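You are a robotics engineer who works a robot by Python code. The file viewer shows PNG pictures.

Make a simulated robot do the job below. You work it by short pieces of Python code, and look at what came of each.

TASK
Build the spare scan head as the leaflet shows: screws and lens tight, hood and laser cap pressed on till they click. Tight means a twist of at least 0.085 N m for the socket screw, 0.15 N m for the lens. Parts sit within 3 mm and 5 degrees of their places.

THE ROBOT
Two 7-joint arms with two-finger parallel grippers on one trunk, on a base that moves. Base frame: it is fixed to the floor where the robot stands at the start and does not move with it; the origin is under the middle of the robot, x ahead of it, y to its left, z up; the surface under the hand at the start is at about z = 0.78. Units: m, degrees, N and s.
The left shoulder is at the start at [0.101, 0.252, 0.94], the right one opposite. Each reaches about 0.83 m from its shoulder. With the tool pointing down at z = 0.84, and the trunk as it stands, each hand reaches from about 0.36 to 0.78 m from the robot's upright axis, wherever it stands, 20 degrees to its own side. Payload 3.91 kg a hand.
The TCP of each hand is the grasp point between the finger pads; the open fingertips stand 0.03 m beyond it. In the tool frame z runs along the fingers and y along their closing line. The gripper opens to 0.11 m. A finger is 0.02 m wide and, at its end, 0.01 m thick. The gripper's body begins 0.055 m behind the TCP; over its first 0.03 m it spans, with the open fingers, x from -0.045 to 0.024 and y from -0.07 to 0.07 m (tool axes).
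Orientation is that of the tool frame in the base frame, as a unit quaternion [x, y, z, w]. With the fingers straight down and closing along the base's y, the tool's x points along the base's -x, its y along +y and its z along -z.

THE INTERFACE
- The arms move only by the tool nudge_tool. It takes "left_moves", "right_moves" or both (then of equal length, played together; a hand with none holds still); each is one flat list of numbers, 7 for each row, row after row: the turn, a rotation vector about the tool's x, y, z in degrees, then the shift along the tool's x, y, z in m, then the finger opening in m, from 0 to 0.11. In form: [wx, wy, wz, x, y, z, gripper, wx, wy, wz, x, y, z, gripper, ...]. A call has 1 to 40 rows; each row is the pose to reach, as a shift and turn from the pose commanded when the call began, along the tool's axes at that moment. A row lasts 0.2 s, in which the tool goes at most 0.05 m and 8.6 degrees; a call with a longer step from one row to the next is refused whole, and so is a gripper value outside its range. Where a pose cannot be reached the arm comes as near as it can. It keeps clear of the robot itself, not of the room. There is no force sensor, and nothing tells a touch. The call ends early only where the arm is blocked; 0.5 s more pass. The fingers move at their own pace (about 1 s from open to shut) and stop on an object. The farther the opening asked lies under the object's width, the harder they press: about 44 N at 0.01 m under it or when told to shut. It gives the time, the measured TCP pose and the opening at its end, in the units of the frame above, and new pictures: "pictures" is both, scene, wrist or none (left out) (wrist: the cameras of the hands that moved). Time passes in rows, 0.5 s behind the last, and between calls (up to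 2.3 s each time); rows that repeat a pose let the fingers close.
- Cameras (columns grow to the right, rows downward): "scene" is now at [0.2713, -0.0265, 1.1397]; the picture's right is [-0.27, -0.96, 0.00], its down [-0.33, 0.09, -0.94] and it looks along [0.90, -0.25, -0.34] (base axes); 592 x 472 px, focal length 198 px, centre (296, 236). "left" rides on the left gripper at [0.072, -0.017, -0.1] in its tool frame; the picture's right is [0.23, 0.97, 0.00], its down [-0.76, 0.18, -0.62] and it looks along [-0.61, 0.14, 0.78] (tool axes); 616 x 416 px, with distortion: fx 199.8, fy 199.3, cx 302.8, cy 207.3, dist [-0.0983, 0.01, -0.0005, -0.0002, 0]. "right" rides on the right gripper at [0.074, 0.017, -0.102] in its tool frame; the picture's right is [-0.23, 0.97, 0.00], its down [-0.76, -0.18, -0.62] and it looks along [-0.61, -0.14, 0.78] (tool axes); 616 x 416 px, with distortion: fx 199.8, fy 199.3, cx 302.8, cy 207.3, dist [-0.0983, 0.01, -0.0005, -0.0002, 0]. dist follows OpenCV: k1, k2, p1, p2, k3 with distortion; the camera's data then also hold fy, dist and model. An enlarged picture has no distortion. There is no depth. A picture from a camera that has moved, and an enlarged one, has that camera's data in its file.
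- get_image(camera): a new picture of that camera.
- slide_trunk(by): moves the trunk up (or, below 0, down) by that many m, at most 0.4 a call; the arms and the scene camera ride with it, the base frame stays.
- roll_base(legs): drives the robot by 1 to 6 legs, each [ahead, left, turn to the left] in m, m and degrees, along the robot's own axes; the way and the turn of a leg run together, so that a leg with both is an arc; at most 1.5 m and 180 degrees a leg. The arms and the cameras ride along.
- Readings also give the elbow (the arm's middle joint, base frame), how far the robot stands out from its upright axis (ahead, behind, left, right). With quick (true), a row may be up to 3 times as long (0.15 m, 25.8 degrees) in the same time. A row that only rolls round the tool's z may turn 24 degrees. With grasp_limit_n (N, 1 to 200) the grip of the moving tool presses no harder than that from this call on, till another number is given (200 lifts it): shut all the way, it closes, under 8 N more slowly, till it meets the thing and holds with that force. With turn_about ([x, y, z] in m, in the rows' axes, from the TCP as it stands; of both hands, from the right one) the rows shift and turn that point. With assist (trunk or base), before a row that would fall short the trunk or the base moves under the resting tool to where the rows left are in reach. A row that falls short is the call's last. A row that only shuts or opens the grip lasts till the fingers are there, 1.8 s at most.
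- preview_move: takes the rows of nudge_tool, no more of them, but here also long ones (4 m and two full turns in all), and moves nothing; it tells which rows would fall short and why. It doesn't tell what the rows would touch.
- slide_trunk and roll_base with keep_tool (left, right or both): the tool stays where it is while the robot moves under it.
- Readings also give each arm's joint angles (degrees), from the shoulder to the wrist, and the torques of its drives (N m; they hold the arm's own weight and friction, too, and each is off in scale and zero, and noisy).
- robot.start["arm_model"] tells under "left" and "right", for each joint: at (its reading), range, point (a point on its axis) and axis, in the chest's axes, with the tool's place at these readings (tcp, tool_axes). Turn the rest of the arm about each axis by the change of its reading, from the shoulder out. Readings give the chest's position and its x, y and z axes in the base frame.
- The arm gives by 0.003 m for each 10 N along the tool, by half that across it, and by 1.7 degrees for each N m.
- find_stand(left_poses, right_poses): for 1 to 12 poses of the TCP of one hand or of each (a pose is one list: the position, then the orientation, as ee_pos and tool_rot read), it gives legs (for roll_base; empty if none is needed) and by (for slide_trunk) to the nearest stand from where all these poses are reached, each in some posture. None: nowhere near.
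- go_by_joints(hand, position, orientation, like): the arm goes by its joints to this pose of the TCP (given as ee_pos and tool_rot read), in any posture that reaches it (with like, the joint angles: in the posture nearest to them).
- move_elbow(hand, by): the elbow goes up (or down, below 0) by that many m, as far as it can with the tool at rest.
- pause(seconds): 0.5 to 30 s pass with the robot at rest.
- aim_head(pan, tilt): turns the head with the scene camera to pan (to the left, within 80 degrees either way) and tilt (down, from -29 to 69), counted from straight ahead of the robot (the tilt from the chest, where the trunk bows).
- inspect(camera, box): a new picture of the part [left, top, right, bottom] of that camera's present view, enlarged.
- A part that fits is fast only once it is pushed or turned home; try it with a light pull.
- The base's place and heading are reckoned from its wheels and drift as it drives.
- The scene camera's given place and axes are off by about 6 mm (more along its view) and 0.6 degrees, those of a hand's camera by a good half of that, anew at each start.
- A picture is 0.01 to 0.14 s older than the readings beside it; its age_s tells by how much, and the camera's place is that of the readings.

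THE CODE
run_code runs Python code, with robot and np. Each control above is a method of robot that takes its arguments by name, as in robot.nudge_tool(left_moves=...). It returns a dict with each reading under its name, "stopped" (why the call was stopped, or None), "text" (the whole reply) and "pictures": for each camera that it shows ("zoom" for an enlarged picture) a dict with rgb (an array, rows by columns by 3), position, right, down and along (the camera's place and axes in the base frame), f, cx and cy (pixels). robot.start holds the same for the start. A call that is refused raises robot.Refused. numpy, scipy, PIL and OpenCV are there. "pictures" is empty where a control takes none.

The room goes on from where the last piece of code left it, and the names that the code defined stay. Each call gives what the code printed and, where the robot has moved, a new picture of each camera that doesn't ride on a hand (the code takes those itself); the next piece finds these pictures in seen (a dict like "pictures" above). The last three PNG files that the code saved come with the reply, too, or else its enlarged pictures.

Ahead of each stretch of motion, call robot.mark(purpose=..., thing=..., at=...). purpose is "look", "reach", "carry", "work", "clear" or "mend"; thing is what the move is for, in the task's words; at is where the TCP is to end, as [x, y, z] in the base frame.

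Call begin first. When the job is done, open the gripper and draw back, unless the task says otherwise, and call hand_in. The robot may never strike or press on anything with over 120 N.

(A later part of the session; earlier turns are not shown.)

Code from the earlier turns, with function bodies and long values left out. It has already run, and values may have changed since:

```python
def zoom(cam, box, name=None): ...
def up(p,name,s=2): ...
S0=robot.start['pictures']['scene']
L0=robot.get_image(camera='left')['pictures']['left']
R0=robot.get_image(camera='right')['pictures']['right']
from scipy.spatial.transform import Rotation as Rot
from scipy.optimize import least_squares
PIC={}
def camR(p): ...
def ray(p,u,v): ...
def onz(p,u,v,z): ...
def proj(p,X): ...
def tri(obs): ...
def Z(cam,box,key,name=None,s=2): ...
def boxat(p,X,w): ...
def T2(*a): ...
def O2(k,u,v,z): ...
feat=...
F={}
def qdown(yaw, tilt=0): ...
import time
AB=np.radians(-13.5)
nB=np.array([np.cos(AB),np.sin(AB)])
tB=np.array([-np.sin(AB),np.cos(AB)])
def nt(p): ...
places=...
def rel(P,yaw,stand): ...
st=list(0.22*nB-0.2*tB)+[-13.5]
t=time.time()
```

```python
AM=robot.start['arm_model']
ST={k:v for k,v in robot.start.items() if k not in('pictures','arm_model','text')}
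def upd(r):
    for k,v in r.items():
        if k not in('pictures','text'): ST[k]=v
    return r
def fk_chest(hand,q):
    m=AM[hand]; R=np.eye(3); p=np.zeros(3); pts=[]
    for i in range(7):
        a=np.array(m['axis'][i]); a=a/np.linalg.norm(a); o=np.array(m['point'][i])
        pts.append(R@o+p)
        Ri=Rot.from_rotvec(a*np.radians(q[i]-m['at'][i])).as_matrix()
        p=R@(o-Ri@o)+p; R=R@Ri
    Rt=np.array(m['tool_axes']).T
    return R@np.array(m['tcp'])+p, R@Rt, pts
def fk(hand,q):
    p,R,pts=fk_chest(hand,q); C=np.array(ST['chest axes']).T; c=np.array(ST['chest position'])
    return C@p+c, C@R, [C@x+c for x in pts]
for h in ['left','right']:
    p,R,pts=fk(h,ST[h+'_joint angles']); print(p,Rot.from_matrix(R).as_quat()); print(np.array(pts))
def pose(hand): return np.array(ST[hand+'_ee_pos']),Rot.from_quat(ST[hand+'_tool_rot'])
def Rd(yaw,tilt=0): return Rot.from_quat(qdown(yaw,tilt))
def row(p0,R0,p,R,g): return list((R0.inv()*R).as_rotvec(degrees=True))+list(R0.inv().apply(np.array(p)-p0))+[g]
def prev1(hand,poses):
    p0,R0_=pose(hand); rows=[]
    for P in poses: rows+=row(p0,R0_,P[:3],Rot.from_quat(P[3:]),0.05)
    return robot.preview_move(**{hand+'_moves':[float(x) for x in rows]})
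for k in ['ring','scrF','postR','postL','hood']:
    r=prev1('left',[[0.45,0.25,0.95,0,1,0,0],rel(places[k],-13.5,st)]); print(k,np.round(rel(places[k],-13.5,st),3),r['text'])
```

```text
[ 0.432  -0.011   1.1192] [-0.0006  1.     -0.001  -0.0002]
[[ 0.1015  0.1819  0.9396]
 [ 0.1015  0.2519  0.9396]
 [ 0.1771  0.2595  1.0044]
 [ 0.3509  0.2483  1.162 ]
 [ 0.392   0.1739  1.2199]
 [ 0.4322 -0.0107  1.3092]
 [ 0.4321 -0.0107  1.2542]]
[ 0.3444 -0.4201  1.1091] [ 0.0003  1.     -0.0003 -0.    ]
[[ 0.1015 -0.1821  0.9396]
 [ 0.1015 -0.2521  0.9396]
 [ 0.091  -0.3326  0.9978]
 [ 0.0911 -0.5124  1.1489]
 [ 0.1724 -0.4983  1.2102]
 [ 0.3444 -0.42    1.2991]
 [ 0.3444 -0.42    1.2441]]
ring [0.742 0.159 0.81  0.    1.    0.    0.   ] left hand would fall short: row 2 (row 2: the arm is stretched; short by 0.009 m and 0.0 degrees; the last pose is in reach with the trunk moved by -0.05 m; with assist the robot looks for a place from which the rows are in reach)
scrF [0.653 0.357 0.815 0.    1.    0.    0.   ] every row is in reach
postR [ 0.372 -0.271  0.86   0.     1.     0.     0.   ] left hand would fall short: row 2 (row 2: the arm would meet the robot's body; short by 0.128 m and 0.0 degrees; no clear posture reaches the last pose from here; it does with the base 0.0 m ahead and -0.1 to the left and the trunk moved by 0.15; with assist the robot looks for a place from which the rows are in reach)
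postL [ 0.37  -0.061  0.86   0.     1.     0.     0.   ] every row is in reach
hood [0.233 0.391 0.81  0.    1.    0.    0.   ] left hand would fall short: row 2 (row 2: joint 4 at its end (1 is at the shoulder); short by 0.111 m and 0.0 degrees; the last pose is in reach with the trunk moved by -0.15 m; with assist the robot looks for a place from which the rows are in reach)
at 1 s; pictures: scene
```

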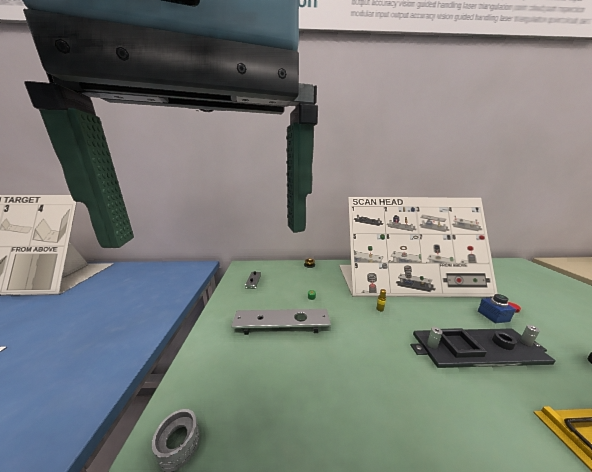

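```python
def stand(n,t,hrel): return list(n*nB+t*tB)+[-13.5+hrel]
def short(txt): 
    return 'ok' if 'every row' in txt else txt.split('(',1)[1][:150]
for cand in [(0.17,-0.22,-20),(0.15,-0.2,-28),(0.19,-0.22,-15)]:
    st=stand(*cand); print('== ',cand,np.round(st,3))
    for k,yaw,dz in [('laser',-30,0),('plate',76.5,0),('ring',-13.5,0),('ring',-13.5,0.06),('scrF',-13.5,0),('postR',-60,0),('postL',-60,0),('mount',-60,0),('cap',-13.5,0),('hood',60,0)]:
        P=np.array(places[k])+[0,0,dz]; a=rel(P,yaw,st)
        mid=[0.48,0.25,0.97]+list(qdown((yaw-st[2])/2))
        r=prev1('left',[mid,a[:2]+[0.97]+a[3:],a] if k!='ring' else [mid,a]); print('L',k,np.round(a[:3],3),short(r['text']))
    for k,yaw in [('cam',-20),('mount',-13.5),('lens',-13.5),('lens',76),('red',-13.5),('postR',-13.5),('laser',-13.5)]:
        a=rel(places[k],yaw,st)
        mid=[0.48,-0.25,0.97]+list(qdown((yaw-st[2])/2))
        r=prev1('right',[mid,a[:2]+[0.97]+a[3:],a]); print('R',k,np.round(a[:3],3),short(r['text']))
```

```text
==  (0.17, -0.22, -20) [  0.114  -0.254 -33.5  ]
L laser [0.498 0.194 0.82 ] ok
L plate [0.37  0.433 0.8  ] row 2: joint 1, 6 at its end (1 is at the shoulder); short by 0.055 m and 14.0 degrees; another posture of the arm reaches the last pose; with assist 
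L ring [0.682 0.439 0.81 ] ok
L ring [0.682 0.439 0.87 ] ok
L scrF [0.531 0.595 0.815] ok
L postR [ 0.483 -0.091  0.86 ] ok
L postL [0.409 0.105 0.86 ] ok
L mount [0.427 0.054 0.93 ] ok
L cap [0.491 0.384 0.8  ] ok
L hood [0.125 0.483 0.81 ] row 2: joint 1, 6 at its end (1 is at the shoulder); short by 0.249 m and 27.0 degrees; the last pose is in reach with the trunk moved by -0.05 m; wit
R cam [ 0.579 -0.085  0.81 ] row 2: joint 2 at its end (1 is at the shoulder); short by 0.093 m and 4.0 degrees; another posture of the arm reaches the last pose; with assist the 
R mount [0.427 0.054 0.93 ] row 2: joint 2 at its end (1 is at the shoulder); short by 0.183 m and 6.0 degrees; the last pose is in reach with the trunk moved by 0.1 m; with assi
R lens [ 0.471 -0.215  0.81 ] ok
R lens [ 0.471 -0.215  0.81 ] ok
R red [ 0.61  -0.15   0.797] row 2: joint 2 at its end (1 is at the shoulder); short by 0.062 m and 4.0 degrees; another posture of the arm reaches the last pose; with assist the 
R postR [ 0.483 -0.091  0.86 ] row 2: joint 2 at its end (1 is at the shoulder); short by 0.045 m and 3.0 degrees; another posture of the arm reaches the last pose; with assist the 
R laser [0.498 0.194 0.82 ] row 2: joint 2 at its end (1 is at the shoulder); short by 0.332 m and 8.0 degrees; no clear posture reaches the last pose from here; it does with the
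==  (0.15, -0.2, -28) [  0.099  -0.229 -41.5  ]
L laser [0.493 0.253 0.82 ] ok
L plate [0.333 0.472 0.8  ] row 2: joint 1, 6 at its end (1 is at the shoulder); short by 0.106 m and 23.0 degrees; another posture of the arm reaches the last pose; with assist 
L ring [0.642 0.522 0.81 ] ok
L ring [0.642 0.522 0.87 ] ok
L scrF [0.47  0.655 0.815] row 2: joint 1, 6 at its end (1 is at the shoulder); short by 0.156 m and 6.0 degrees; another posture of the arm reaches the last pose; with assist t
L postR [ 0.518 -0.031  0.86 ] ok
L postL [0.418 0.153 0.86 ] ok
L mount [0.442 0.105 0.93 ] ok
L cap [0.459 0.44  0.8  ] ok
L hood [0.084 0.487 0.81 ] row 2: joint 1, 6 at its end (1 is at the shoulder); short by 0.282 m and 30.0 degrees; the last pose is in reach with the trunk moved by -0.05 m; wit
R cam [ 0.612 -0.012  0.81 ] row 2: joint 2 at its end (1 is at the shoulder); short by 0.173 m and 7.0 degrees; another posture of the arm reaches the last pose; with assist the 
R mount [0.442 0.105 0.93 ] row 2: joint 2 at its end (1 is at the shoulder); short by 0.236 m and 10.0 degrees; the last pose is in reach with the trunk moved by 0.05 m; with as
R lens [ 0.523 -0.156  0.81 ] ok
R lens [ 0.523 -0.156  0.81 ] row 2: joint 2 at its end (1 is at the shoulder); short by 0.003 m and 1.0 degrees; another posture of the arm reaches the last pose; with assist the 
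R red [ 0.653 -0.072  0.797] row 2: joint 2 at its end (1 is at the shoulder); short by 0.148 m and 9.0 degrees; another posture of the arm reaches the last pose; with assist the 
R postR [ 0.518 -0.031  0.86 ] row 2: joint 2 at its end (1 is at the shoulder); short by 0.115 m and 8.0 degrees; another posture of the arm reaches the last pose; with assist the 
R laser [0.493 0.253 0.82 ] row 2: joint 2 at its end (1 is at the shoulder); short by 0.39 m and 11.0 degrees; no clear posture reaches the last pose from here; it does with the
==  (0.19, -0.22, -15) [  0.133  -0.258 -28.5  ]
L laser [0.494 0.144 0.82 ] ok
L plate [0.387 0.394 0.8  ] row 2: joint 1, 6 at its end (1 is at the shoulder); short by 0.014 m and 4.0 degrees; another posture of the arm reaches the last pose; with assist t
L ring [0.699 0.373 0.81 ] ok
L ring [0.699 0.373 0.87 ] ok
L scrF [0.562 0.541 0.815] ok
L postR [ 0.453 -0.138  0.86 ] row 2: the arm would meet the robot's body; short by 0.006 m and 0.0 degrees; another posture of the arm reaches the last pose; with assist the robot 
L postL [0.397 0.064 0.86 ] ok
L mount [0.411 0.012 0.93 ] ok
L cap [0.503 0.335 0.8  ] ok
L hood [0.148 0.465 0.81 ] row 2: joint 1, 6 at its end (1 is at the shoulder); short by 0.22 m and 24.0 degrees; the last pose is in reach with the trunk moved by -0.1 m; with 
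R cam [ 0.55 -0.14  0.81] row 2: joint 2 at its end (1 is at the shoulder); short by 0.031 m and 1.0 degrees; another posture of the arm reaches the last pose; with assist the 
R mount [0.411 0.012 0.93 ] row 2: joint 2 at its end (1 is at the shoulder); short by 0.139 m and 4.0 degrees; the last pose is in reach with the trunk moved by 0.05 m; with ass
R lens [ 0.431 -0.261  0.81 ] ok
R lens [ 0.431 -0.261  0.81 ] ok
R red [ 0.576 -0.208  0.797] ok
R postR [ 0.453 -0.138  0.86 ] ok
R laser [0.494 0.144 0.82 ] row 2: joint 2 at its end (1 is at the shoulder); short by 0.283 m and 6.0 degrees; another posture of the arm reaches the last pose; with assist the
at 1 s; pictures: scene
```

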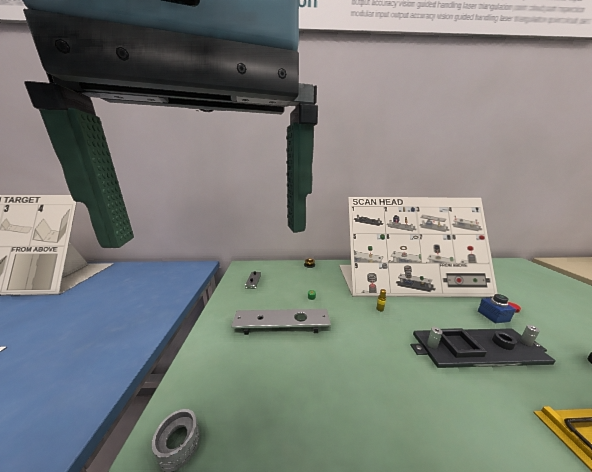

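```python
import re
sh0=np.array([0.1015,-0.2521,0.9396])
def probe(elev,dist):
    d=np.array([np.cos(np.radians(elev)),0,np.sin(np.radians(elev))])
    P=sh0+d*dist
    q=(Rot.from_euler('y',90-elev,degrees=True)).as_quat()
    t=prev1('right',[list(P)+list(q)])['text']
    if 'every row' in t or 'another posture' in t: return 0.0,t
    m=re.search(r'in reach with the trunk moved by (-?[\d.]+)',t)
    return (float(m.group(1)) if m else None),t
for elev in [75,45,25]:
    out=[]
    for dist in np.arange(0.82,1.16,0.01):
        h,t=probe(elev,dist); out.append((round(float(dist),2),h))
        if h is None and len(out)>3 and out[-2][1] is None: break
    print(elev,out)
```

```text
75 [(0.82, 0.1), (0.83, 0.1), (0.84, 0.1), (0.85, 0.1), (0.86, 0.1), (0.87, 0.1), (0.88, 0.15), (0.89, 0.15), (0.9, 0.15), (0.91, 0.15), (0.92, 0.2), (0.93, 0.2), (0.94, 0.2), (0.95, 0.2), (0.96, 0.2), (0.97, 0.25), (0.98, 0.25), (0.99, 0.25), (1.0, 0.25), (1.01, 0.3), (1.02, 0.3), (1.03, 0.3), (1.04, 0.25), (1.05, 0.25), (1.06, 0.3), (1.07, 0.3), (1.08, 0.3), (1.09, None), (1.1, None)]
45 [(0.82, 0.0), (0.83, 0.0), (0.84, 0.15), (0.85, 0.15), (0.86, 0.05), (0.87, 0.2), (0.88, 0.1), (0.89, 0.15), (0.9, 0.15), (0.91, 0.2), (0.92, 0.2), (0.93, 0.25), (0.94, None), (0.95, None)]
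25 [(0.82, 0.0), (0.83, 0.0), (0.84, 0.05), (0.85, 0.15), (0.86, None), (0.87, None)]
at 1 s; pictures: scene
```

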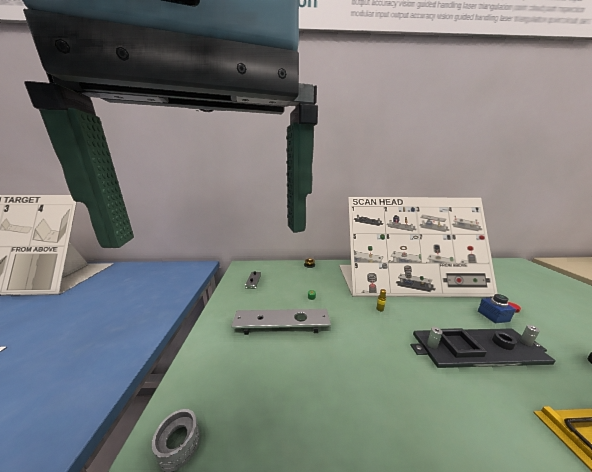

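```python
def fkc(hand,q,chest):
    p,R,pts=fk_chest(hand,q); c,C=chest
    return C@p+c,C@R,[C@x+c for x in pts]
def chest_now(): return np.array(ST['chest position']),np.array(ST['chest axes']).T
def chest_guess(x,z,pitch): return np.array([x,0,z]),Rot.from_euler('y',pitch,degrees=True).as_matrix()
def ik(hand,P,R,chest,q0,wq=2e-4,qref=None):
    rg=np.array(AM[hand]['range']); mid=rg.mean(1); half=(rg[:,1]-rg[:,0])/2
    def f(q):
        p,Rm,pts=fkc(hand,q,chest)
        e=(q-mid)/half
        reg=e**3*3 if qref is None else (q-qref)/100
        if qref is None: reg[6]*=0.05
        return np.r_[p-P,0.2*Rot.from_matrix(Rm@R.as_matrix().T).as_rotvec(),wq*reg]
    s=least_squares(f,np.clip(q0,rg[:,0]+.1,rg[:,1]-.1),bounds=(rg[:,0],rg[:,1]),x_scale=50,xtol=1e-9,ftol=1e-9,gtol=1e-12,max_nfev=80)
    return s.x,np.linalg.norm(s.fun[:6]),fkc(hand,s.x,chest)[2][3]
ch15=chest_guess(0.048,1.10,24)
st=stand(0.215,-0.22,-18); print(st)
qL=np.array([70,45,-40,90,-60,70,0.]); qR=np.array([70,45,40,90,60,-70,0.])
for k,yaw,dz in [('laser',-30,0),('plate',76.5,0),('plate',-103.5,0),('ring',-13.5,0),('scrF',-13.5,0),('postR',-60,0),('postL',-60,0),('mount',-60,0),('cap',-13.5,0),('hood',60,0)]:
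    a=rel(np.array(places[k])+[0,0,dz],yaw,st)
    q,e,el=ik('left',np.array(a[:3]),Rot.from_quat(a[3:]),ch15,qL); print('L',k,yaw,np.round(a[:3],3),np.round(q),round(e,4),np.round(el,2))
for k,yaw in [('cam',-20),('mount',-13.5),('lens',-13.5),('lens',76),('red',-13.5),('postR',-13.5),('laser',-13.5)]:
    a=rel(places[k],yaw,st)
    q,e,el=ik('right',np.array(a[:3]),Rot.from_quat(a[3:]),ch15,qR); print('R',k,yaw,np.round(a[:3],3),np.round(q),round(e,4),np.round(el,2))
```

```text
[np.float64(0.15770155283720125), np.float64(-0.2641121357165085), -31.5]
L laser -30 [0.462 0.162 0.82 ] [ 110.   39.  -99.  111.  -97.   80. -106.] 0.0 [0.34 0.44 1.07]
L plate 76.5 [0.342 0.406 0.8  ] [  62.   88.  -58.  129. -104.   76.  -30.] 0.0 [0.1  0.58 1.07]
L plate -103.5 [0.342 0.406 0.8  ] [  62.   88.  -58.  129. -104.   76.  150.] 0.0 [0.1  0.58 1.07]
L ring -13.5 [0.655 0.401 0.81 ] [ 106.   36.  -92.   45.  -90.   81. -152.] 0.0 [0.35 0.42 1.05]
L scrF -13.5 [0.509 0.562 0.815] [  99.   70.  -85.   74.  -93.   80. -158.] 0.0 [0.2  0.55 1.06]
L postR -60 [ 0.436 -0.122  0.86 ] [113.  -7. -96.  80.  90. -84.  59.] 0.0 [0.39 0.18 1.08]
L postL -60 [0.37  0.077 0.86 ] [ 116.   28. -100.  124.   86.  -82.   68.] 0.0 [0.37 0.38 1.1 ]
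L mount -60 [0.386 0.025 0.93 ] [124.  19. -95. 116.  98. -84.  67.] 0.0 [0.39 0.33 1.15]
L cap -13.5 [0.461 0.353 0.8  ] [  99.   66.  -89.  109. -100.   80. -118.] 0.0 [0.22 0.54 1.05]
L hood 60 [0.099 0.464 0.81 ] [ 105.  143. -112.  144. -106.   68.  -86.] 0.0166 [-0.18  0.48  1.12]
R cam -20 [ 0.533 -0.119  0.81 ] [100.  27. -86.  90.  78. -88.  51.] 0.0 [ 0.37 -0.38  1.02]
R mount -13.5 [0.386 0.025 0.93 ] [124.  10. -95. 108.  99. -84.  79.] 0.0 [ 0.39 -0.28  1.15]
R lens -13.5 [ 0.42  -0.245  0.81 ] [ 84.  55. -71. 121.  72. -93.  45.] 0.0 [ 0.26 -0.51  0.99]
R lens 76 [ 0.42  -0.245  0.81 ] [ 92.  56. -81. 121.  75. -89. -43.] 0.0 [ 0.26 -0.51  1.02]
R red -13.5 [ 0.562 -0.186  0.797] [ 97.  33. -82.  85.  76. -87.  34.] 0.0 [ 0.35 -0.41  1.01]
R postR -13.5 [ 0.436 -0.122  0.86 ] [114.  35. -98. 115.  87. -83.  63.] 0.0 [ 0.36 -0.42  1.09]
R laser -13.5 [0.462 0.162 0.82 ] [105. -16. -94.  63.  83. -85.  61.] 0.0 [ 0.37 -0.13  1.04]
at 1 s; pictures: none, as the robot has not moved
```

```python
print('leaflet top-left',tri([(S0,349,197.5),(L0,110,299)]))
X=tri([(S0,349,197.5),(L0,110,299)])[0]; print(nt(X))
LOG=[]
def Z(cam,box,key,name=None,s=2):
    p=zoom(cam,box); p['cam']=cam; p['st']={k:ST[k] for k in ST if 'ee_pos' in k or 'tool_rot' in k or 'grip' in k or 'robot x' in k}; PIC[key]=p
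    if name: up(p,name,s)
    return p
for k in PIC: PIC[k]['cam']={'s':'scene','l':'left','r':'right'}[k[0]]
Z('left',[150,150,252,219+30],'l_f0a','a.png')
Z('left',[340,180,442,279],'l_f0b','b.png')
Z('right',[150,170,252,269],'r_f0a')
Z('right',[355,135,457,234],'r_f0b','c.png')
```

```text
leaflet top-left (array([ 0.9091, -0.3971,  1.0245]), [0.0038, 0.0038])
[ 0.9767 -0.1739]
at 1 s; pictures: a.png, b.png, c.png
```

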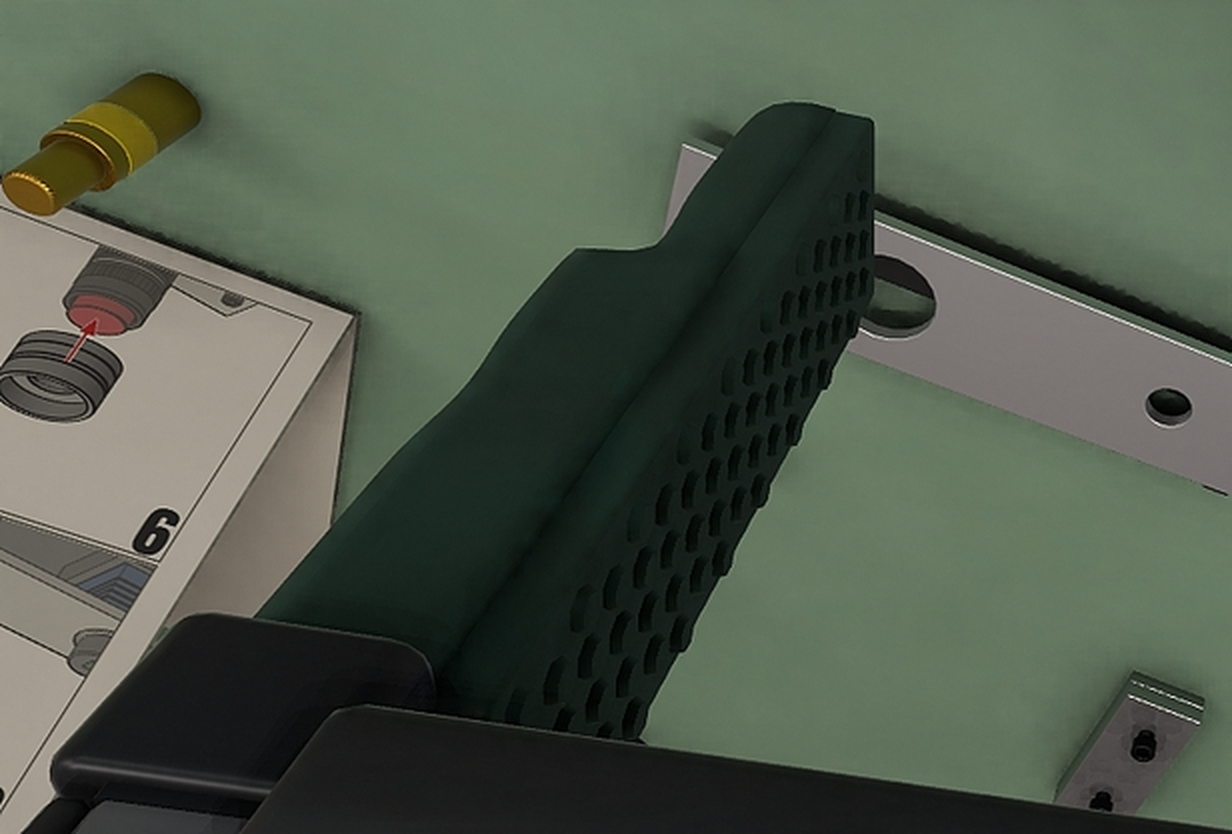

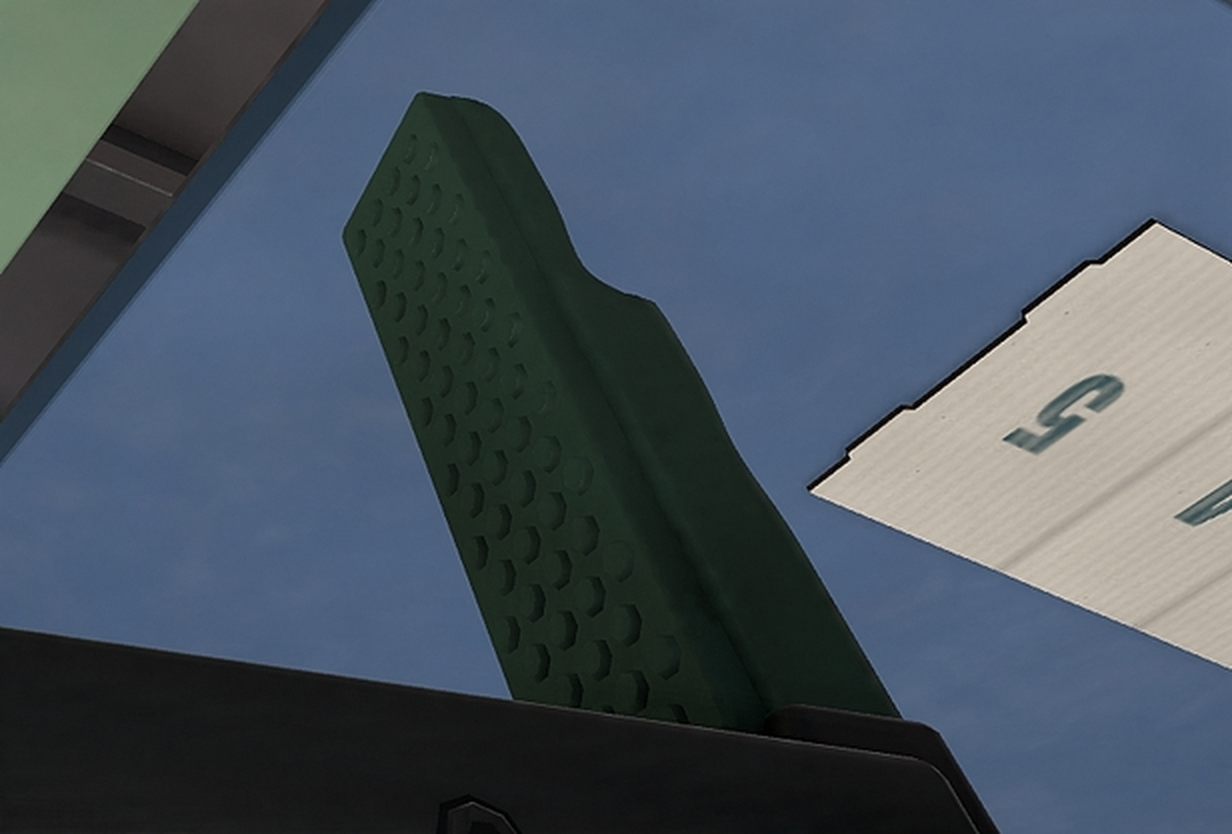

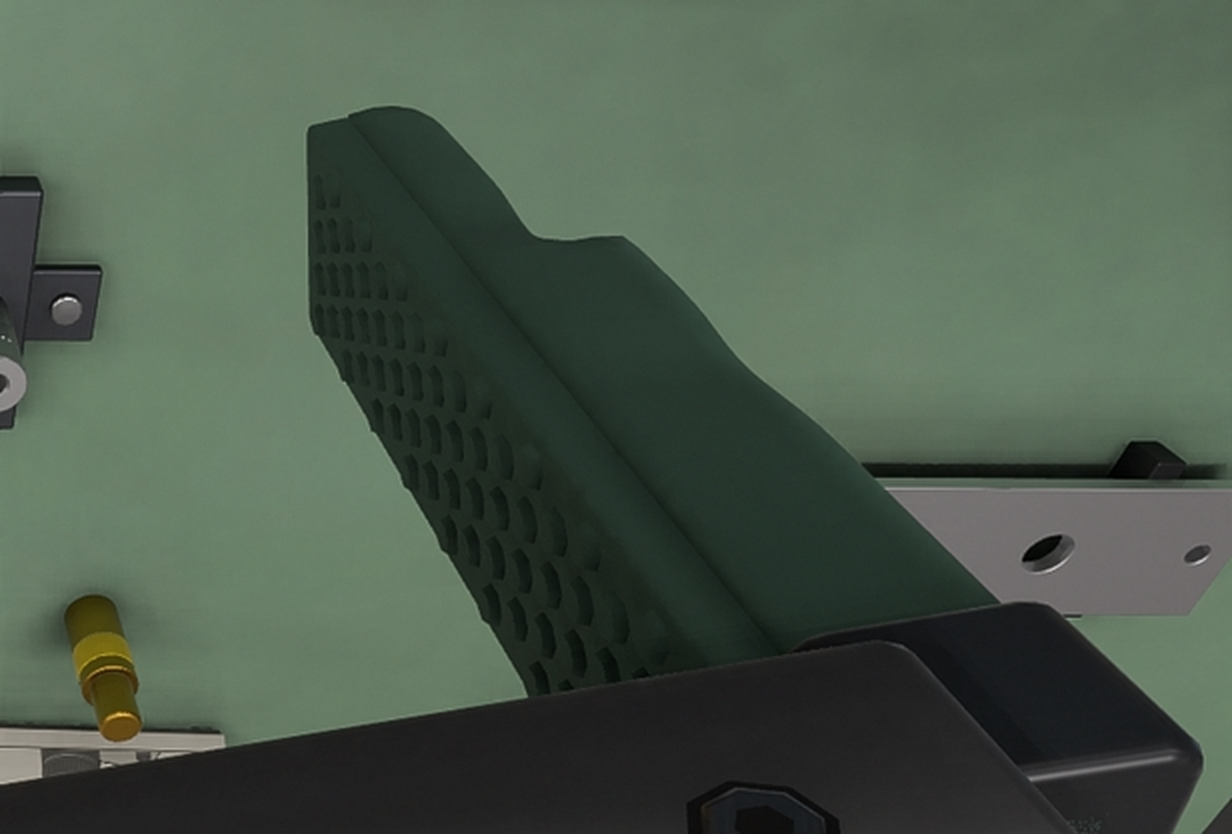

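```python
robot.mark(purpose='reach', thing='camera block and laser', at=[0.55,-0.644,0.97])
r=upd(robot.slide_trunk(by=0.15)); print(r['text'])
```

```text
clock: 3.4
left_ee_pos: [0.4315, -0.0107, 1.2699]
left_tool_rot: [-0.001, 1.0, 0.0, -0.001]
left_grip_width: 0.1104
left_joint angles: [163.0, 2.3, -82.5, 61.2, -54.1, 115.5, -109.6]
left_joint torques: [16.04, 5.53, 7.99, -2.51, 0.25, 0.28, -0.21]
left_elbow: [0.3173, 0.2358, 1.3121]
right_ee_pos: [0.3443, -0.4217, 1.2592]
right_tool_rot: [0.0, 1.0, 0.001, -0.002]
right_grip_width: 0.1098
right_joint angles: [35.8, 130.0, 26.8, 92.7, 135.9, -113.1, 20.8]
right_joint torques: [5.19, 9.44, 5.31, -4.36, 0.1, 0.04, 0.05]
right_elbow: [0.0832, -0.4978, 1.3097]
trunk travel left (down, up): [-0.35, 0.164]
robot x, y, heading: [0.0, 0.0002, -0.1]
stands out: [0.48, 0.307, 0.312, 0.576]
chest position: [0.0568, -0.0007, 1.0949]
chest axes: [[0.8582, 0.0001, -0.5133], [0.0, 1.0, 0.0001], [0.5133, -0.0001, 0.8582]]
head pan, tilt: [-15.6, 20.1]
at 3 s; pictures: scene
```

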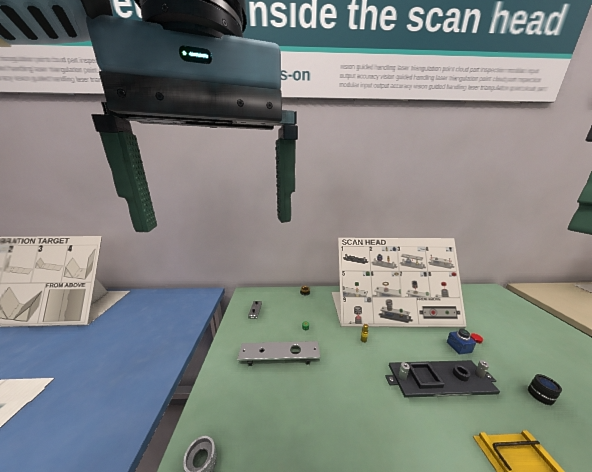

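```python
def G(cam,key,name=None,s=2):
    p=robot.get_image(camera=cam)['pictures'][cam]; p['cam']=cam; p['st']={k:ST[k] for k in ST if 'ee_pos' in k or 'tool_rot' in k or 'grip' in k or 'robot x' in k}; PIC[key]=p
    if name: up(p,name,s)
    return p
S2=G('scene','S2'); L2=G('left','L2'); R2=G('right','R2')
for p in (S2,L2,R2): print({k:v for k,v in p.items() if k not in('rgb','st','dist')})
Z('scene',boxat(S2,[0.5,-0.53,0.79],150),'s2_base','a.png')
Z('right',boxat(R2,[0.5,-0.5,0.79],125),'r2_base','b.png')
Z('left',boxat(L2,[0.5,-0.5,0.79],150),'l2_base','c.png')
ch=chest_now()
for cand in [(0.20,-0.22,-18),(0.19,-0.21,-20)]:
  st=stand(*cand); print(st)
  for k,yaw,dz in [('laser',-13.5,0),('plate',76.5,0),('ring',10,0),('scrF',20,0),('postR',-60,0),('postL',-60,0),('mount',-60,0.04),('cap',-13.5,0),('hood',60,0)]:
    a=rel(np.array(places[k])+[0,0,dz],yaw,st)
    q,e,el=ik('left',np.array(a[:3]),Rot.from_quat(a[3:]),ch,qL); print('L',k,yaw,np.round(a[:3],3),np.round(q),round(e,4),np.round(el,2), robot.find_stand(left_poses=[a])['text'].replace('\n',' '))
  for k,yaw in [('cam',-20),('mount',-13.5),('lens',-13.5),('lens',76),('red',-13.5),('postR',-13.5)]:
    a=rel(places[k],yaw,st)
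    q,e,el=ik('right',np.array(a[:3]),Rot.from_quat(a[3:]),ch,qR); print('R',k,yaw,np.round(a[:3],3),np.round(q),round(e,4),np.round(el,2), robot.find_stand(right_poses=[a])['text'].replace('\n',' '))
```

```text
{'position': array([ 0.2277, -0.0267,  1.2926]), 'right': array([-0.2683, -0.9633, -0.0001]), 'down': array([-0.3306,  0.0922, -0.9393]), 'along': array([ 0.9048, -0.252 , -0.3432]), 'f': 198.4, 'cx': 296.0, 'cy': 236.0, 'age_s': 0.043, 'cam': 'scene'}
{'position': array([ 0.3599, -0.0275,  1.3692]), 'right': array([-0.2298,  0.9732, -0.0007]), 'down': array([0.7621, 0.1805, 0.6217]), 'along': array([ 0.6052,  0.1424, -0.7832]), 'f': 199.8, 'cx': 302.8, 'cy': 207.3, 'fy': 199.3, 'model': 'radial', 'age_s': 0.041, 'cam': 'left'}
{'position': array([ 0.2699, -0.4038,  1.3615]), 'right': array([0.2285, 0.9735, 0.0004]), 'down': array([ 0.7632, -0.1794,  0.6207]), 'along': array([ 0.6044, -0.1416, -0.784 ]), 'f': 199.8, 'cx': 302.8, 'cy': 207.3, 'fy': 199.3, 'model': 'radial', 'age_s': 0.028, 'cam': 'right'}
[np.float64(0.14311600403123612), np.float64(-0.26061045525866994), -31.5]
L laser -13.5 [0.476 0.167 0.82 ] [116.  40. -97. 110. -97.  81. -91.] 0.0 [0.35 0.44 1.06] legs: [] by: 0.0
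L plate 76.5 [0.356 0.41  0.8  ] [  71.   88.  -58.  128. -103.   77.  -31.] 0.0 [0.11 0.58 1.07] legs: [] by: 0.0
L ring 10 [0.669 0.406 0.81 ] [ 113.   34.  -91.   41.  -90.   82. -132.] 0.0 [0.36 0.41 1.04] legs: [[0.15, 0.0, 0.0]] by: 0.0
L scrF 20 [0.523 0.567 0.815] [ 107.   69.  -84.   72.  -93.   82. -126.] 0.0 [0.22 0.55 1.05] legs: [[0.075, 0.0, 0.0]] by: 0.0
L postR -60 [ 0.451 -0.117  0.86 ] [120.  -6. -95.  80.  90. -85.  58.] 0.0 [0.4  0.19 1.08] legs: [[0.0, -0.075, 0.0]] by: 0.0
L postL -60 [0.384 0.081 0.86 ] [122.  29. -98. 124.  87. -84.  66.] 0.0 [0.38 0.39 1.09] legs: [] by: 0.0
L mount -60 [0.4  0.03 0.97] [134.  20. -90. 114. 103. -89.  65.] 0.0 [0.39 0.34 1.16] legs: [] by: 0.0
L cap -13.5 [0.475 0.358 0.8  ] [ 106.   66.  -88.  108. -100.   81. -119.] 0.0 [0.23 0.54 1.04] legs: [] by: 0.0
L hood 60 [0.114 0.469 0.81 ] [ 111.  142. -110.  144. -104.   69.  -85.] 0.0142 [-0.17  0.48  1.11] legs: [] by: 0.1
R cam -20 [ 0.547 -0.114  0.81 ] [102.  25. -77.  89.  73. -94.  49.] 0.0 [ 0.37 -0.37  0.99] legs: [] by: 0.0
R mount -13.5 [0.4  0.03 0.93] [130.  10. -93. 106.  98. -86.  78.] 0.0 [ 0.4  -0.28  1.14] legs: [] by: 0.0
R lens -13.5 [ 0.435 -0.241  0.81 ] [ 88.  52. -66. 120.  72. -97.  45.] 0.0 [ 0.27 -0.5   0.97] legs: [] by: 0.0
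R lens 76 [ 0.435 -0.241  0.81 ] [ 94.  54. -74. 120.  74. -93. -43.] 0.0 [ 0.27 -0.5   0.99] legs: [] by: 0.0
R red -13.5 [ 0.576 -0.181  0.797] [107.  32. -85.  84.  79. -86.  34.] 0.0 [ 0.36 -0.4   1.02] legs: [] by: 0.0
R postR -13.5 [ 0.451 -0.117  0.86 ] [118.  34. -93. 113.  86. -87.  62.] 0.0 [ 0.37 -0.41  1.07] legs: [] by: 0.0
[np.float64(0.13572675846581844), np.float64(-0.24855230241613407), -33.5]
L laser -13.5 [0.483 0.177 0.82 ] [116.  41. -97. 109. -97.  82. -92.] 0.0 [0.34 0.45 1.06] legs: [] by: 0.0
L plate 76.5 [0.355 0.416 0.8  ] [  66.   89.  -53.  127. -102.   76.  -30.] 0.0 [0.11 0.58 1.07] legs: [] by: 0.0
L ring 10 [0.667 0.423 0.81 ] [ 113.   35.  -91.   39.  -90.   82. -132.] 0.0 [0.36 0.42 1.04] legs: [[0.15, 0.0, 0.0]] by: 0.0
L scrF 20 [0.516 0.579 0.815] [ 106.   70.  -83.   71.  -92.   81. -126.] 0.0 [0.21 0.55 1.05] legs: [[0.075, 0.0, 0.0]] by: 0.0
L postR -60 [ 0.467 -0.107  0.86 ] [120.  -5. -95.  79.  90. -85.  57.] 0.0 [0.4  0.19 1.08] legs: [[0.075, 0.0, 0.0]] by: 0.0
L postL -60 [0.394 0.089 0.86 ] [122.  31. -97. 123.  87. -84.  66.] 0.0 [0.38 0.39 1.09] legs: [] by: 0.0
L mount -60 [0.412 0.038 0.97 ] [134.  22. -91. 112. 103. -89.  64.] 0.0 [0.39 0.35 1.16] legs: [] by: 0.0
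L cap -13.5 [0.475 0.368 0.8  ] [ 105.   67.  -87.  107.  -99.   81. -119.] 0.0 [0.23 0.54 1.04] legs: [] by: 0.0
L hood 60 [0.11  0.467 0.81 ] [ 107.  141. -109.  144. -103.   66.  -83.] 0.0162 [-0.16  0.48  1.13] legs: [] by: 0.1
R cam -20 [ 0.564 -0.101  0.81 ] [104.  22. -80.  83.  74. -92.  46.] 0.0 [ 0.38 -0.35  1.  ] legs: [] by: -0.1
R mount -13.5 [0.412 0.038 0.93 ] [130.   8. -93. 103.  98. -86.  74.] 0.0 [ 0.4  -0.27  1.14] legs: [] by: 0.0
R lens -13.5 [ 0.456 -0.231  0.81 ] [ 93.  50. -71. 116.  73. -95.  42.] 0.0 [ 0.29 -0.49  0.98] legs: [] by: 0.0
R lens 76 [ 0.456 -0.231  0.81 ] [ 97.  51. -76. 116.  74. -92. -47.] 0.0 [ 0.29 -0.49  1.  ] legs: [] by: 0.0
R red -13.5 [ 0.595 -0.167  0.797] [108.  28. -87.  77.  80. -85.  30.] 0.0 [ 0.38 -0.38  1.02] legs: [] by: -0.1
R postR -13.5 [ 0.467 -0.107  0.86 ] [115.  32. -89. 109.  85. -89.  58.] 0.0 [ 0.37 -0.4   1.06] legs: [] by: 0.0
at 3 s; pictures: scene, a.png, b.png, c.png
```

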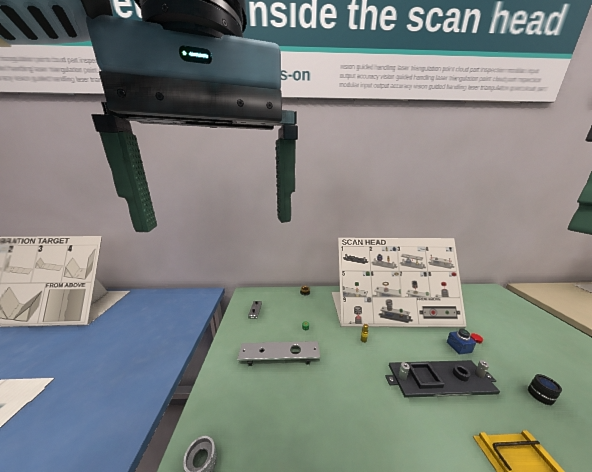

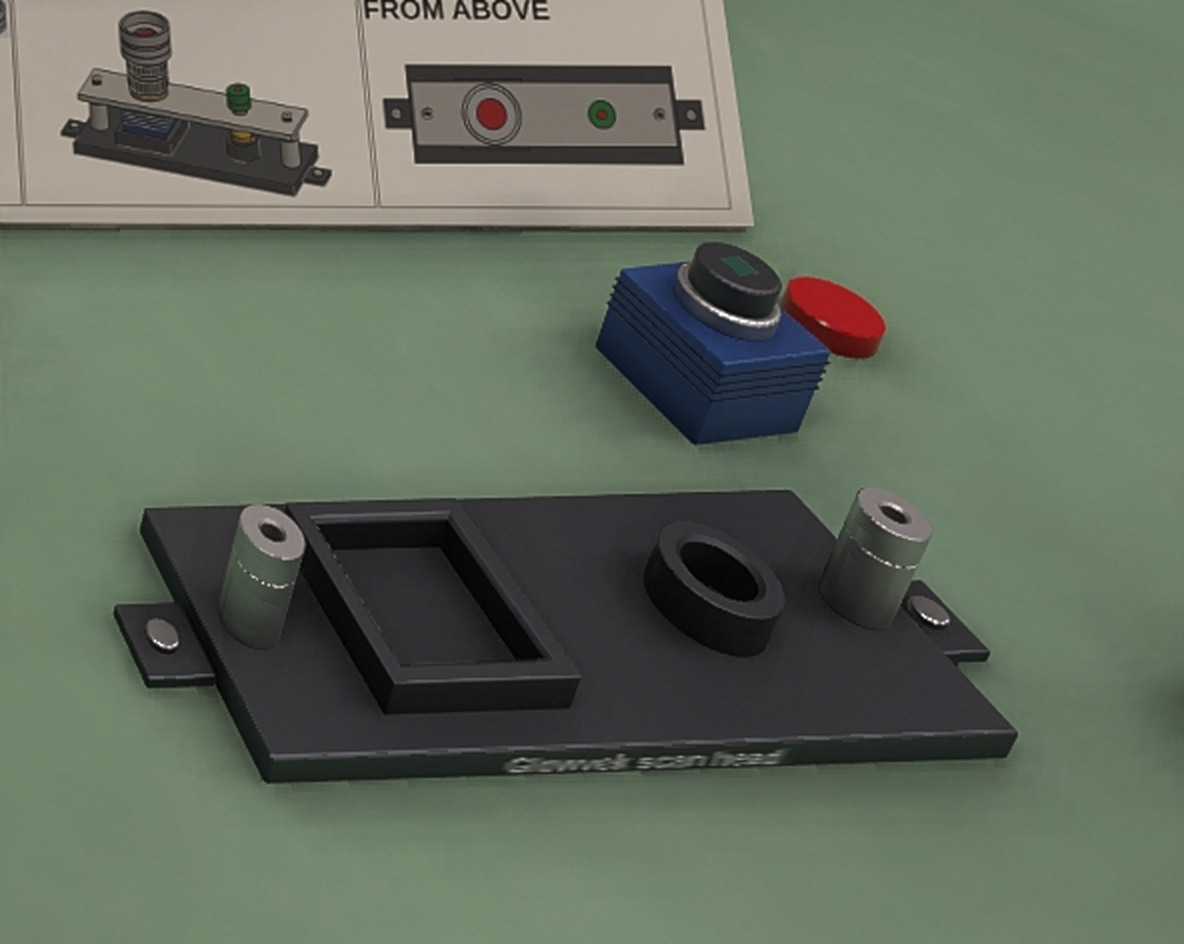

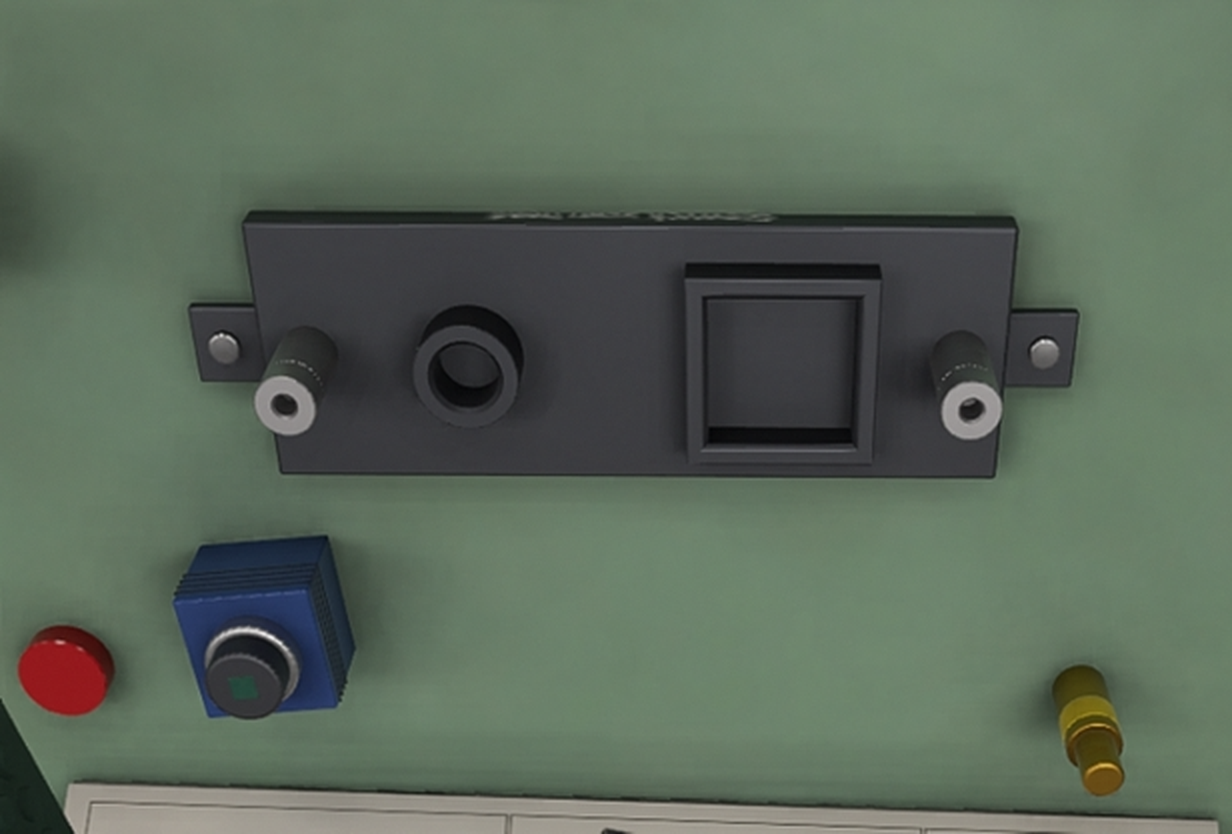

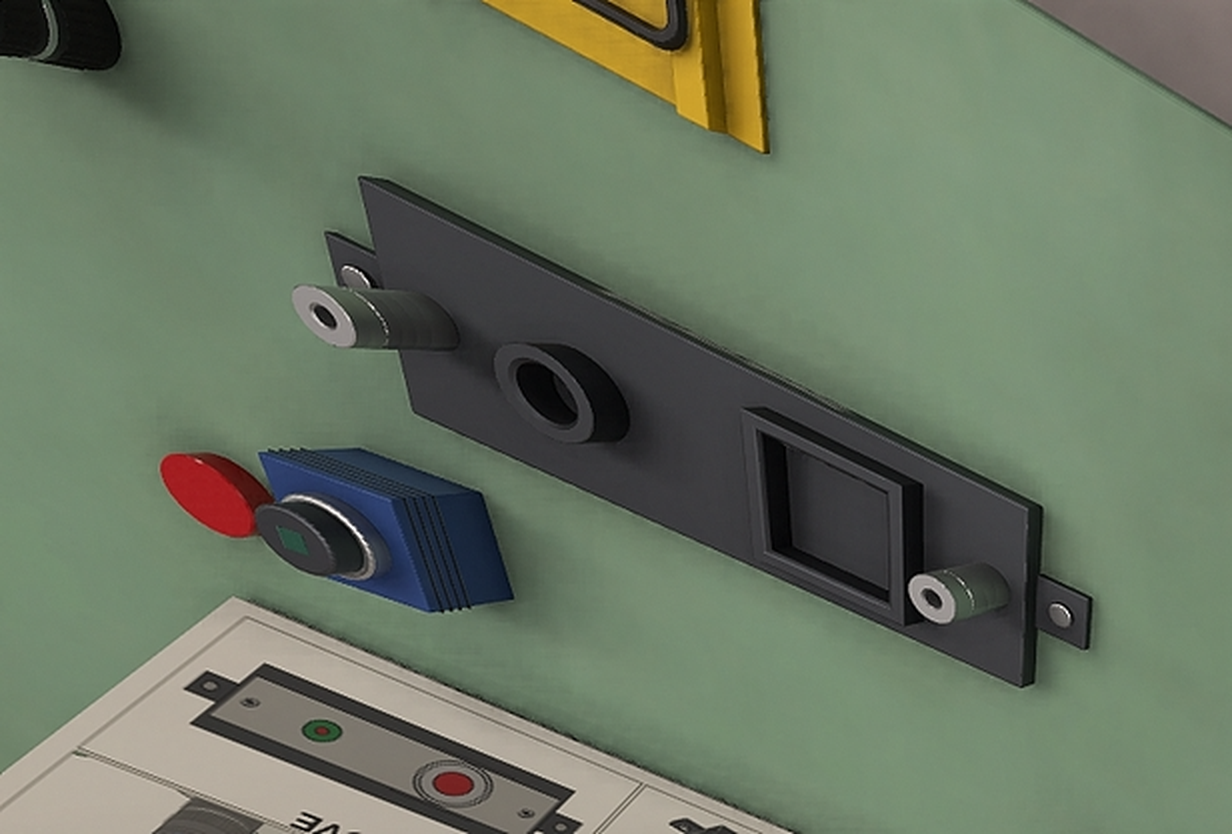

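```python
add={
'postL':[('s2_base',271,532),('r2_base',972,410),('l2_base',932,598)],
'postR':[('s2_base',895,513),('r2_base',285,404),('l2_base',324,316)],
'boltL':[('s2_base',163,633),('r2_base',1044,354),('l2_base',1060,616)],
'nearLtop':[('s2_base',269,758),('r2_base',1018,228),('l2_base',1028,507)],
'nearRtop':[('s2_base',1018,731),('r2_base',244,223),('l2_base',359,177)],
'farLtop':[('s2_base',146,509),('r2_base',994,477),('l2_base',1022,687)],
'farRtop':[('s2_base',794,490),('r2_base',281,472),('l2_base',413,412)],
'nearLbot':[('s2_base',265,782),('r2_base',1015,216),('l2_base',1043,505)],
'sock':[('s2_base',720,570),('r2_base',466,377),('l2_base',546,393)],
'pockNL':[('s2_base',392,682),('r2_base',881,280),('l2_base',904,486)],
'pockNR':[('s2_base',580,677),('r2_base',685,278),('l2_base',743,409)],
'camtop':[('s2_base',738,266),('r2_base',244,687),('l2_base',292,542)],
'camNL':[('s2_base',726,362),('r2_base',308,590),('l2_base',392,495),('s_base',705,176),('r_base',241,589),('l_base',239,508)],
'camNR':[('s2_base',829,352),('r2_base',176,601),('l2_base',259,453),('s_base',821,168)],
'camFL':[('s2_base',622,269),('r2_base',337,707),('l2_base',430,612),('s_base',572,94),('r_base',277,705),('l_base',313,641)],
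'camNLb':[('s2_base',697,444),('r2_base',327,535),('l2_base',482,492),('s_base',667,275),('r_base',267,513),('l_base',380,497)],
'red':[('s2_base',835,309),('r2_base',64,676),('l2_base',207,495)],
'lasertop':[('r2_base',1103,778),('r_base',1127,788),('l_f0a',28,194),('r_f0b',121,727)],
}
for k,v in add.items(): feat.setdefault(k,[]); feat[k]+=v
MOUNT={c:np.zeros(6) for c in ['scene','left','right']}   # rotvec(rad), shift in camera axes
def corr(p,m=None):
    m=MOUNT[p['cam']] if m is None else m
    Rc=camR(p); Rn=Rot.from_rotvec(m[:3]).as_matrix().T@Rc
    q={k:v for k,v in p.items()}
    q['position']=np.array(p['position'])+Rc.T@m[3:]; q['right'],q['down'],q['along']=Rn
    return q
def posekey(p): return (p['cam'],)+tuple(np.round(p['position']/0.001).astype(int))
def BA(feat,pose_sd=(0.0001,0.0001),px=1.0,extra=None,verbose=True):
    names=list(feat); cams=['scene','left','right']
    pics=sorted({o[0] for n in names for o in feat[n]})
    groups=[];gi={}
    for k in pics:
        for i,g in enumerate(groups):
            if PIC[g]['cam']==PIC[k]['cam'] and np.linalg.norm(PIC[g]['position']-PIC[k]['position'])<0.0006 and np.linalg.norm(camR(PIC[g])-camR(PIC[k]))<0.003: gi[k]=i;break
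        else: gi[k]=len(groups); groups.append(k)
    X0=np.array([tri([(corr(PIC[k]),u/2,v/2) for k,u,v in feat[n]])[0] for n in names])
    x0=np.r_[np.concatenate([MOUNT[c] for c in cams]),np.zeros(6*len(groups)),X0.ravel()]
    ob={k:([i for i,n in enumerate(names) for o in feat[n] if o[0]==k],np.array([o[1:] for n in names for o in feat[n] if o[0]==k],float)) for k in pics}
    sd={'scene':np.r_[[0.008]*3,0.005,0.005,0.008],'left':np.r_[[0.005]*3,0.003,0.003,0.004],'right':np.r_[[0.005]*3,0.003,0.003,0.004]}
    psd=np.r_[[pose_sd[0]]*3,[pose_sd[1]]*3]
    def f(x):
        M={c:x[6*i:6*i+6] for i,c in enumerate(cams)}; E=x[18:18+6*len(groups)].reshape(-1,6); X=x[18+6*len(groups):].reshape(-1,3)
        res=[]
        for k in pics:
            idx,uv=ob[k]; res.append(((proj(corr(PIC[k],M[PIC[k]['cam']]+E[gi[k]]),X[idx])*2-uv)/px).ravel())
        res+= [M[c]/sd[c] for c in cams]+[(E/psd).ravel()]
        if extra: res.append(extra(M,dict(zip(names,X))))
        return np.concatenate(res)
    s=least_squares(f,x0,x_scale=1e-3,loss='soft_l1',f_scale=2.0)
    x=s.x; M={c:x[6*i:6*i+6] for i,c in enumerate(cams)}; X=dict(zip(names,x[18+6*len(groups):].reshape(-1,3)))
    cov=np.linalg.inv(s.jac.T@s.jac); sdv=np.sqrt(np.diag(cov))
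    if verbose:
        print('cost',s.cost,'n',len(s.fun))
        for i,c in enumerate(cams): print(c,np.degrees(M[c][:3]),M[c][3:]*1000,'+-',np.round(np.degrees(sdv[6*i:6*i+3]),2),np.round(sdv[6*i+3:6*i+6]*1000,1))
        j=0
        for k in pics:
            n=len(ob[k][0]); e=s.fun[j:j+2*n].reshape(-1,2)*px; j+=2*n
            w=np.argmax(np.linalg.norm(e,axis=1)); print('  ',k,n,'rms',round(float(np.sqrt((e**2).mean())),2),'worst',names[ob[k][0][w]],np.round(e[w],1))
    return M,X,{groups[i]:e for i,e in enumerate(x[18:18+6*len(groups)].reshape(-1,6))}
M,X,E=BA(feat)
M,X,E=BA(feat,(0.002,0.001))
for k,v in X.items(): print(k,v,nt(v))
for k,v in E.items(): print(k,np.degrees(v[:3]),v[3:]*1000)
```

```text
cost 104.21708130062919 n 300
scene [ 0.7098  0.2934 -0.3645] [ 0.5431 -2.9525 16.4081] +- [0.08 0.17 0.1 ] [2.3 2.6 3.2]
left [-0.1663 -0.0194  0.1461] [-1.0139 -3.79   -7.9014] +- [0.07 0.13 0.15] [2.3 2.4 3.3]
right [-0.5566 -0.109   0.1836] [3.9331 1.3992 2.5946] +- [0.08 0.12 0.15] [2.5 2.3 3.3]
   l2_base 17 rms 1.28 worst camNL [0.  5.1]
   l_base 15 rms 1.03 worst camNL [-2.8  1.9]
   l_f0a 1 rms 0.6 worst lasertop [ 0.  -0.8]
   l_hood 1 rms 0.11 worst hoodtop [ 0.1 -0.1]
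   l_left 8 rms 0.56 worst pl_NL [ 0.5 -1.4]
   r2_base 18 rms 0.69 worst postR [-0.   1.8]
   r_base 16 rms 0.78 worst camNLb [-0.1 -1.9]
   r_f0b 1 rms 0.26 worst lasertop [-0.3  0.1]
   r_left 5 rms 0.93 worst pl_NL [-0.2  1.8]
   s2_base 17 rms 1.1 worst camNL [-2.2  1.6]
   s_base 16 rms 0.85 worst camNL [1.3 2. ]
   s_left 5 rms 0.37 worst pl_h1 [0.5 0.6]
   s_screws 3 rms 0.13 worst blkNL [-0.2  0. ]
cost 74.68793360362304 n 300
scene [ 0.7095  0.2483 -0.3919] [ 1.0138  0.3264 13.8767] +- [0.22 0.2  0.2 ] [2.5 2.9 3.3]
left [ 0.0808 -0.0181  0.125 ] [-0.0971 -5.5817 -6.3848] +- [0.2  0.19 0.19] [2.3 2.9 3.3]
right [0.0686 0.0366 0.1054] [3.0254 3.4622 2.0523] +- [0.2  0.19 0.19] [2.7 2.8 3.2]
   l2_base 17 rms 1.2 worst camNL [-0.3  5.3]
   l_base 15 rms 0.94 worst camNL [-2.4  1.8]
   l_f0a 1 rms 0.27 worst lasertop [ 0.  -0.4]
   l_hood 1 rms 0.22 worst hoodtop [ 0.1 -0.3]
   l_left 8 rms 0.56 worst pl_NL [ 0.7 -1.2]
   r2_base 18 rms 0.48 worst sock [ 0.1 -1.6]
   r_base 16 rms 0.54 worst pockNL [ 0.2 -1.5]
   r_f0b 1 rms 0.12 worst lasertop [-0.1  0.1]
   r_left 5 rms 0.84 worst pl_FL [-0.2 -2. ]
   s2_base 17 rms 1.0 worst camNL [-2.6  1.6]
   s_base 16 rms 0.74 worst camNL [1.1 2.2]
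   s_left 5 rms 0.36 worst pl_h1 [0.6 0.7]
   s_screws 3 rms 0.12 worst blkNL [-0.2  0. ]
postL [ 0.5072 -0.3884  0.8286] [ 0.5838 -0.2592]
postR [ 0.4595 -0.5838  0.8289] [ 0.5831 -0.4604]
boltL [ 0.514  -0.3623  0.7839] [ 0.5843 -0.2324]
nearLtop [ 0.4724 -0.3651  0.7878] [ 0.5446 -0.2447]
nearRtop [ 0.4181 -0.5883  0.7885] [ 0.5439 -0.4744]
farLtop [ 0.5488 -0.3838  0.7884] [ 0.6233 -0.245 ]
farRtop [ 0.4947 -0.6078  0.7881] [ 0.6229 -0.4755]
nearLbot [ 0.4721 -0.3649  0.7777] [ 0.5442 -0.2446]
sock [ 0.4712 -0.5348  0.8063] [ 0.5831 -0.41  ]
pockNL [ 0.4734 -0.4074  0.8018] [ 0.5554 -0.2857]
pockNR [ 0.4596 -0.4635  0.8019] [ 0.5551 -0.3434]
camtop [ 0.5415 -0.629   0.8378] [ 0.6733 -0.4852]
pl_h1 [ 0.6841 -0.0069  0.7954] [0.6668 0.153 ]
pl_h2 [ 0.6721 -0.0556  0.7954] [0.6665 0.1029]
pl_NL [0.6628 0.0105 0.7939] [0.642 0.165]
pl_FL [ 0.7109 -0.0013  0.796 ] [0.6916 0.1647]
pl_NR [ 0.6096 -0.2076  0.7942] [ 0.6412 -0.0596]
scrN [ 0.8341 -0.0456  0.8052] [0.8217 0.1503]
blkNL [ 0.8297 -0.0256  0.7906] [0.8128 0.1688]
blkNR [ 0.821  -0.0554  0.7899] [0.8112 0.1378]
hoodtop [0.4802 0.0752 0.8075] [0.4494 0.1852]
camNL [ 0.5232 -0.6038  0.817 ] [ 0.6497 -0.465 ]
camNR [ 0.5171 -0.6468  0.8168] [ 0.6538 -0.5082]
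camFL [ 0.566  -0.6106  0.8169] [ 0.6929 -0.4616]
camNLb [ 0.5231 -0.6046  0.7778] [ 0.6498 -0.4658]
red [ 0.5478 -0.7089  0.7889] [ 0.6981 -0.5615]
lasertop [ 0.6403 -0.3664  0.8363] [ 0.7081 -0.2068]
l2_base [-0.0361  0.0394  0.0627] [-0.4119  0.1047 -0.0729]
l_base [ 0.0496 -0.0424 -0.0416] [ 0.4005 -0.5818 -0.2408]
r2_base [-0.0661  0.0082 -0.03  ] [0.0275 0.4107 0.0832]
r_base [ 0.0787 -0.0024  0.0473] [ 0.2753 -0.0691  0.0411]
s2_base [ 0.0152 -0.0147  0.0226] [ 0.2715 -0.2113 -0.4088]
s_base [ 0.02    0.0298 -0.046 ] [-0.2302  0.2246  0.5882]
at 3 s; pictures: none, as the robot has not moved
```

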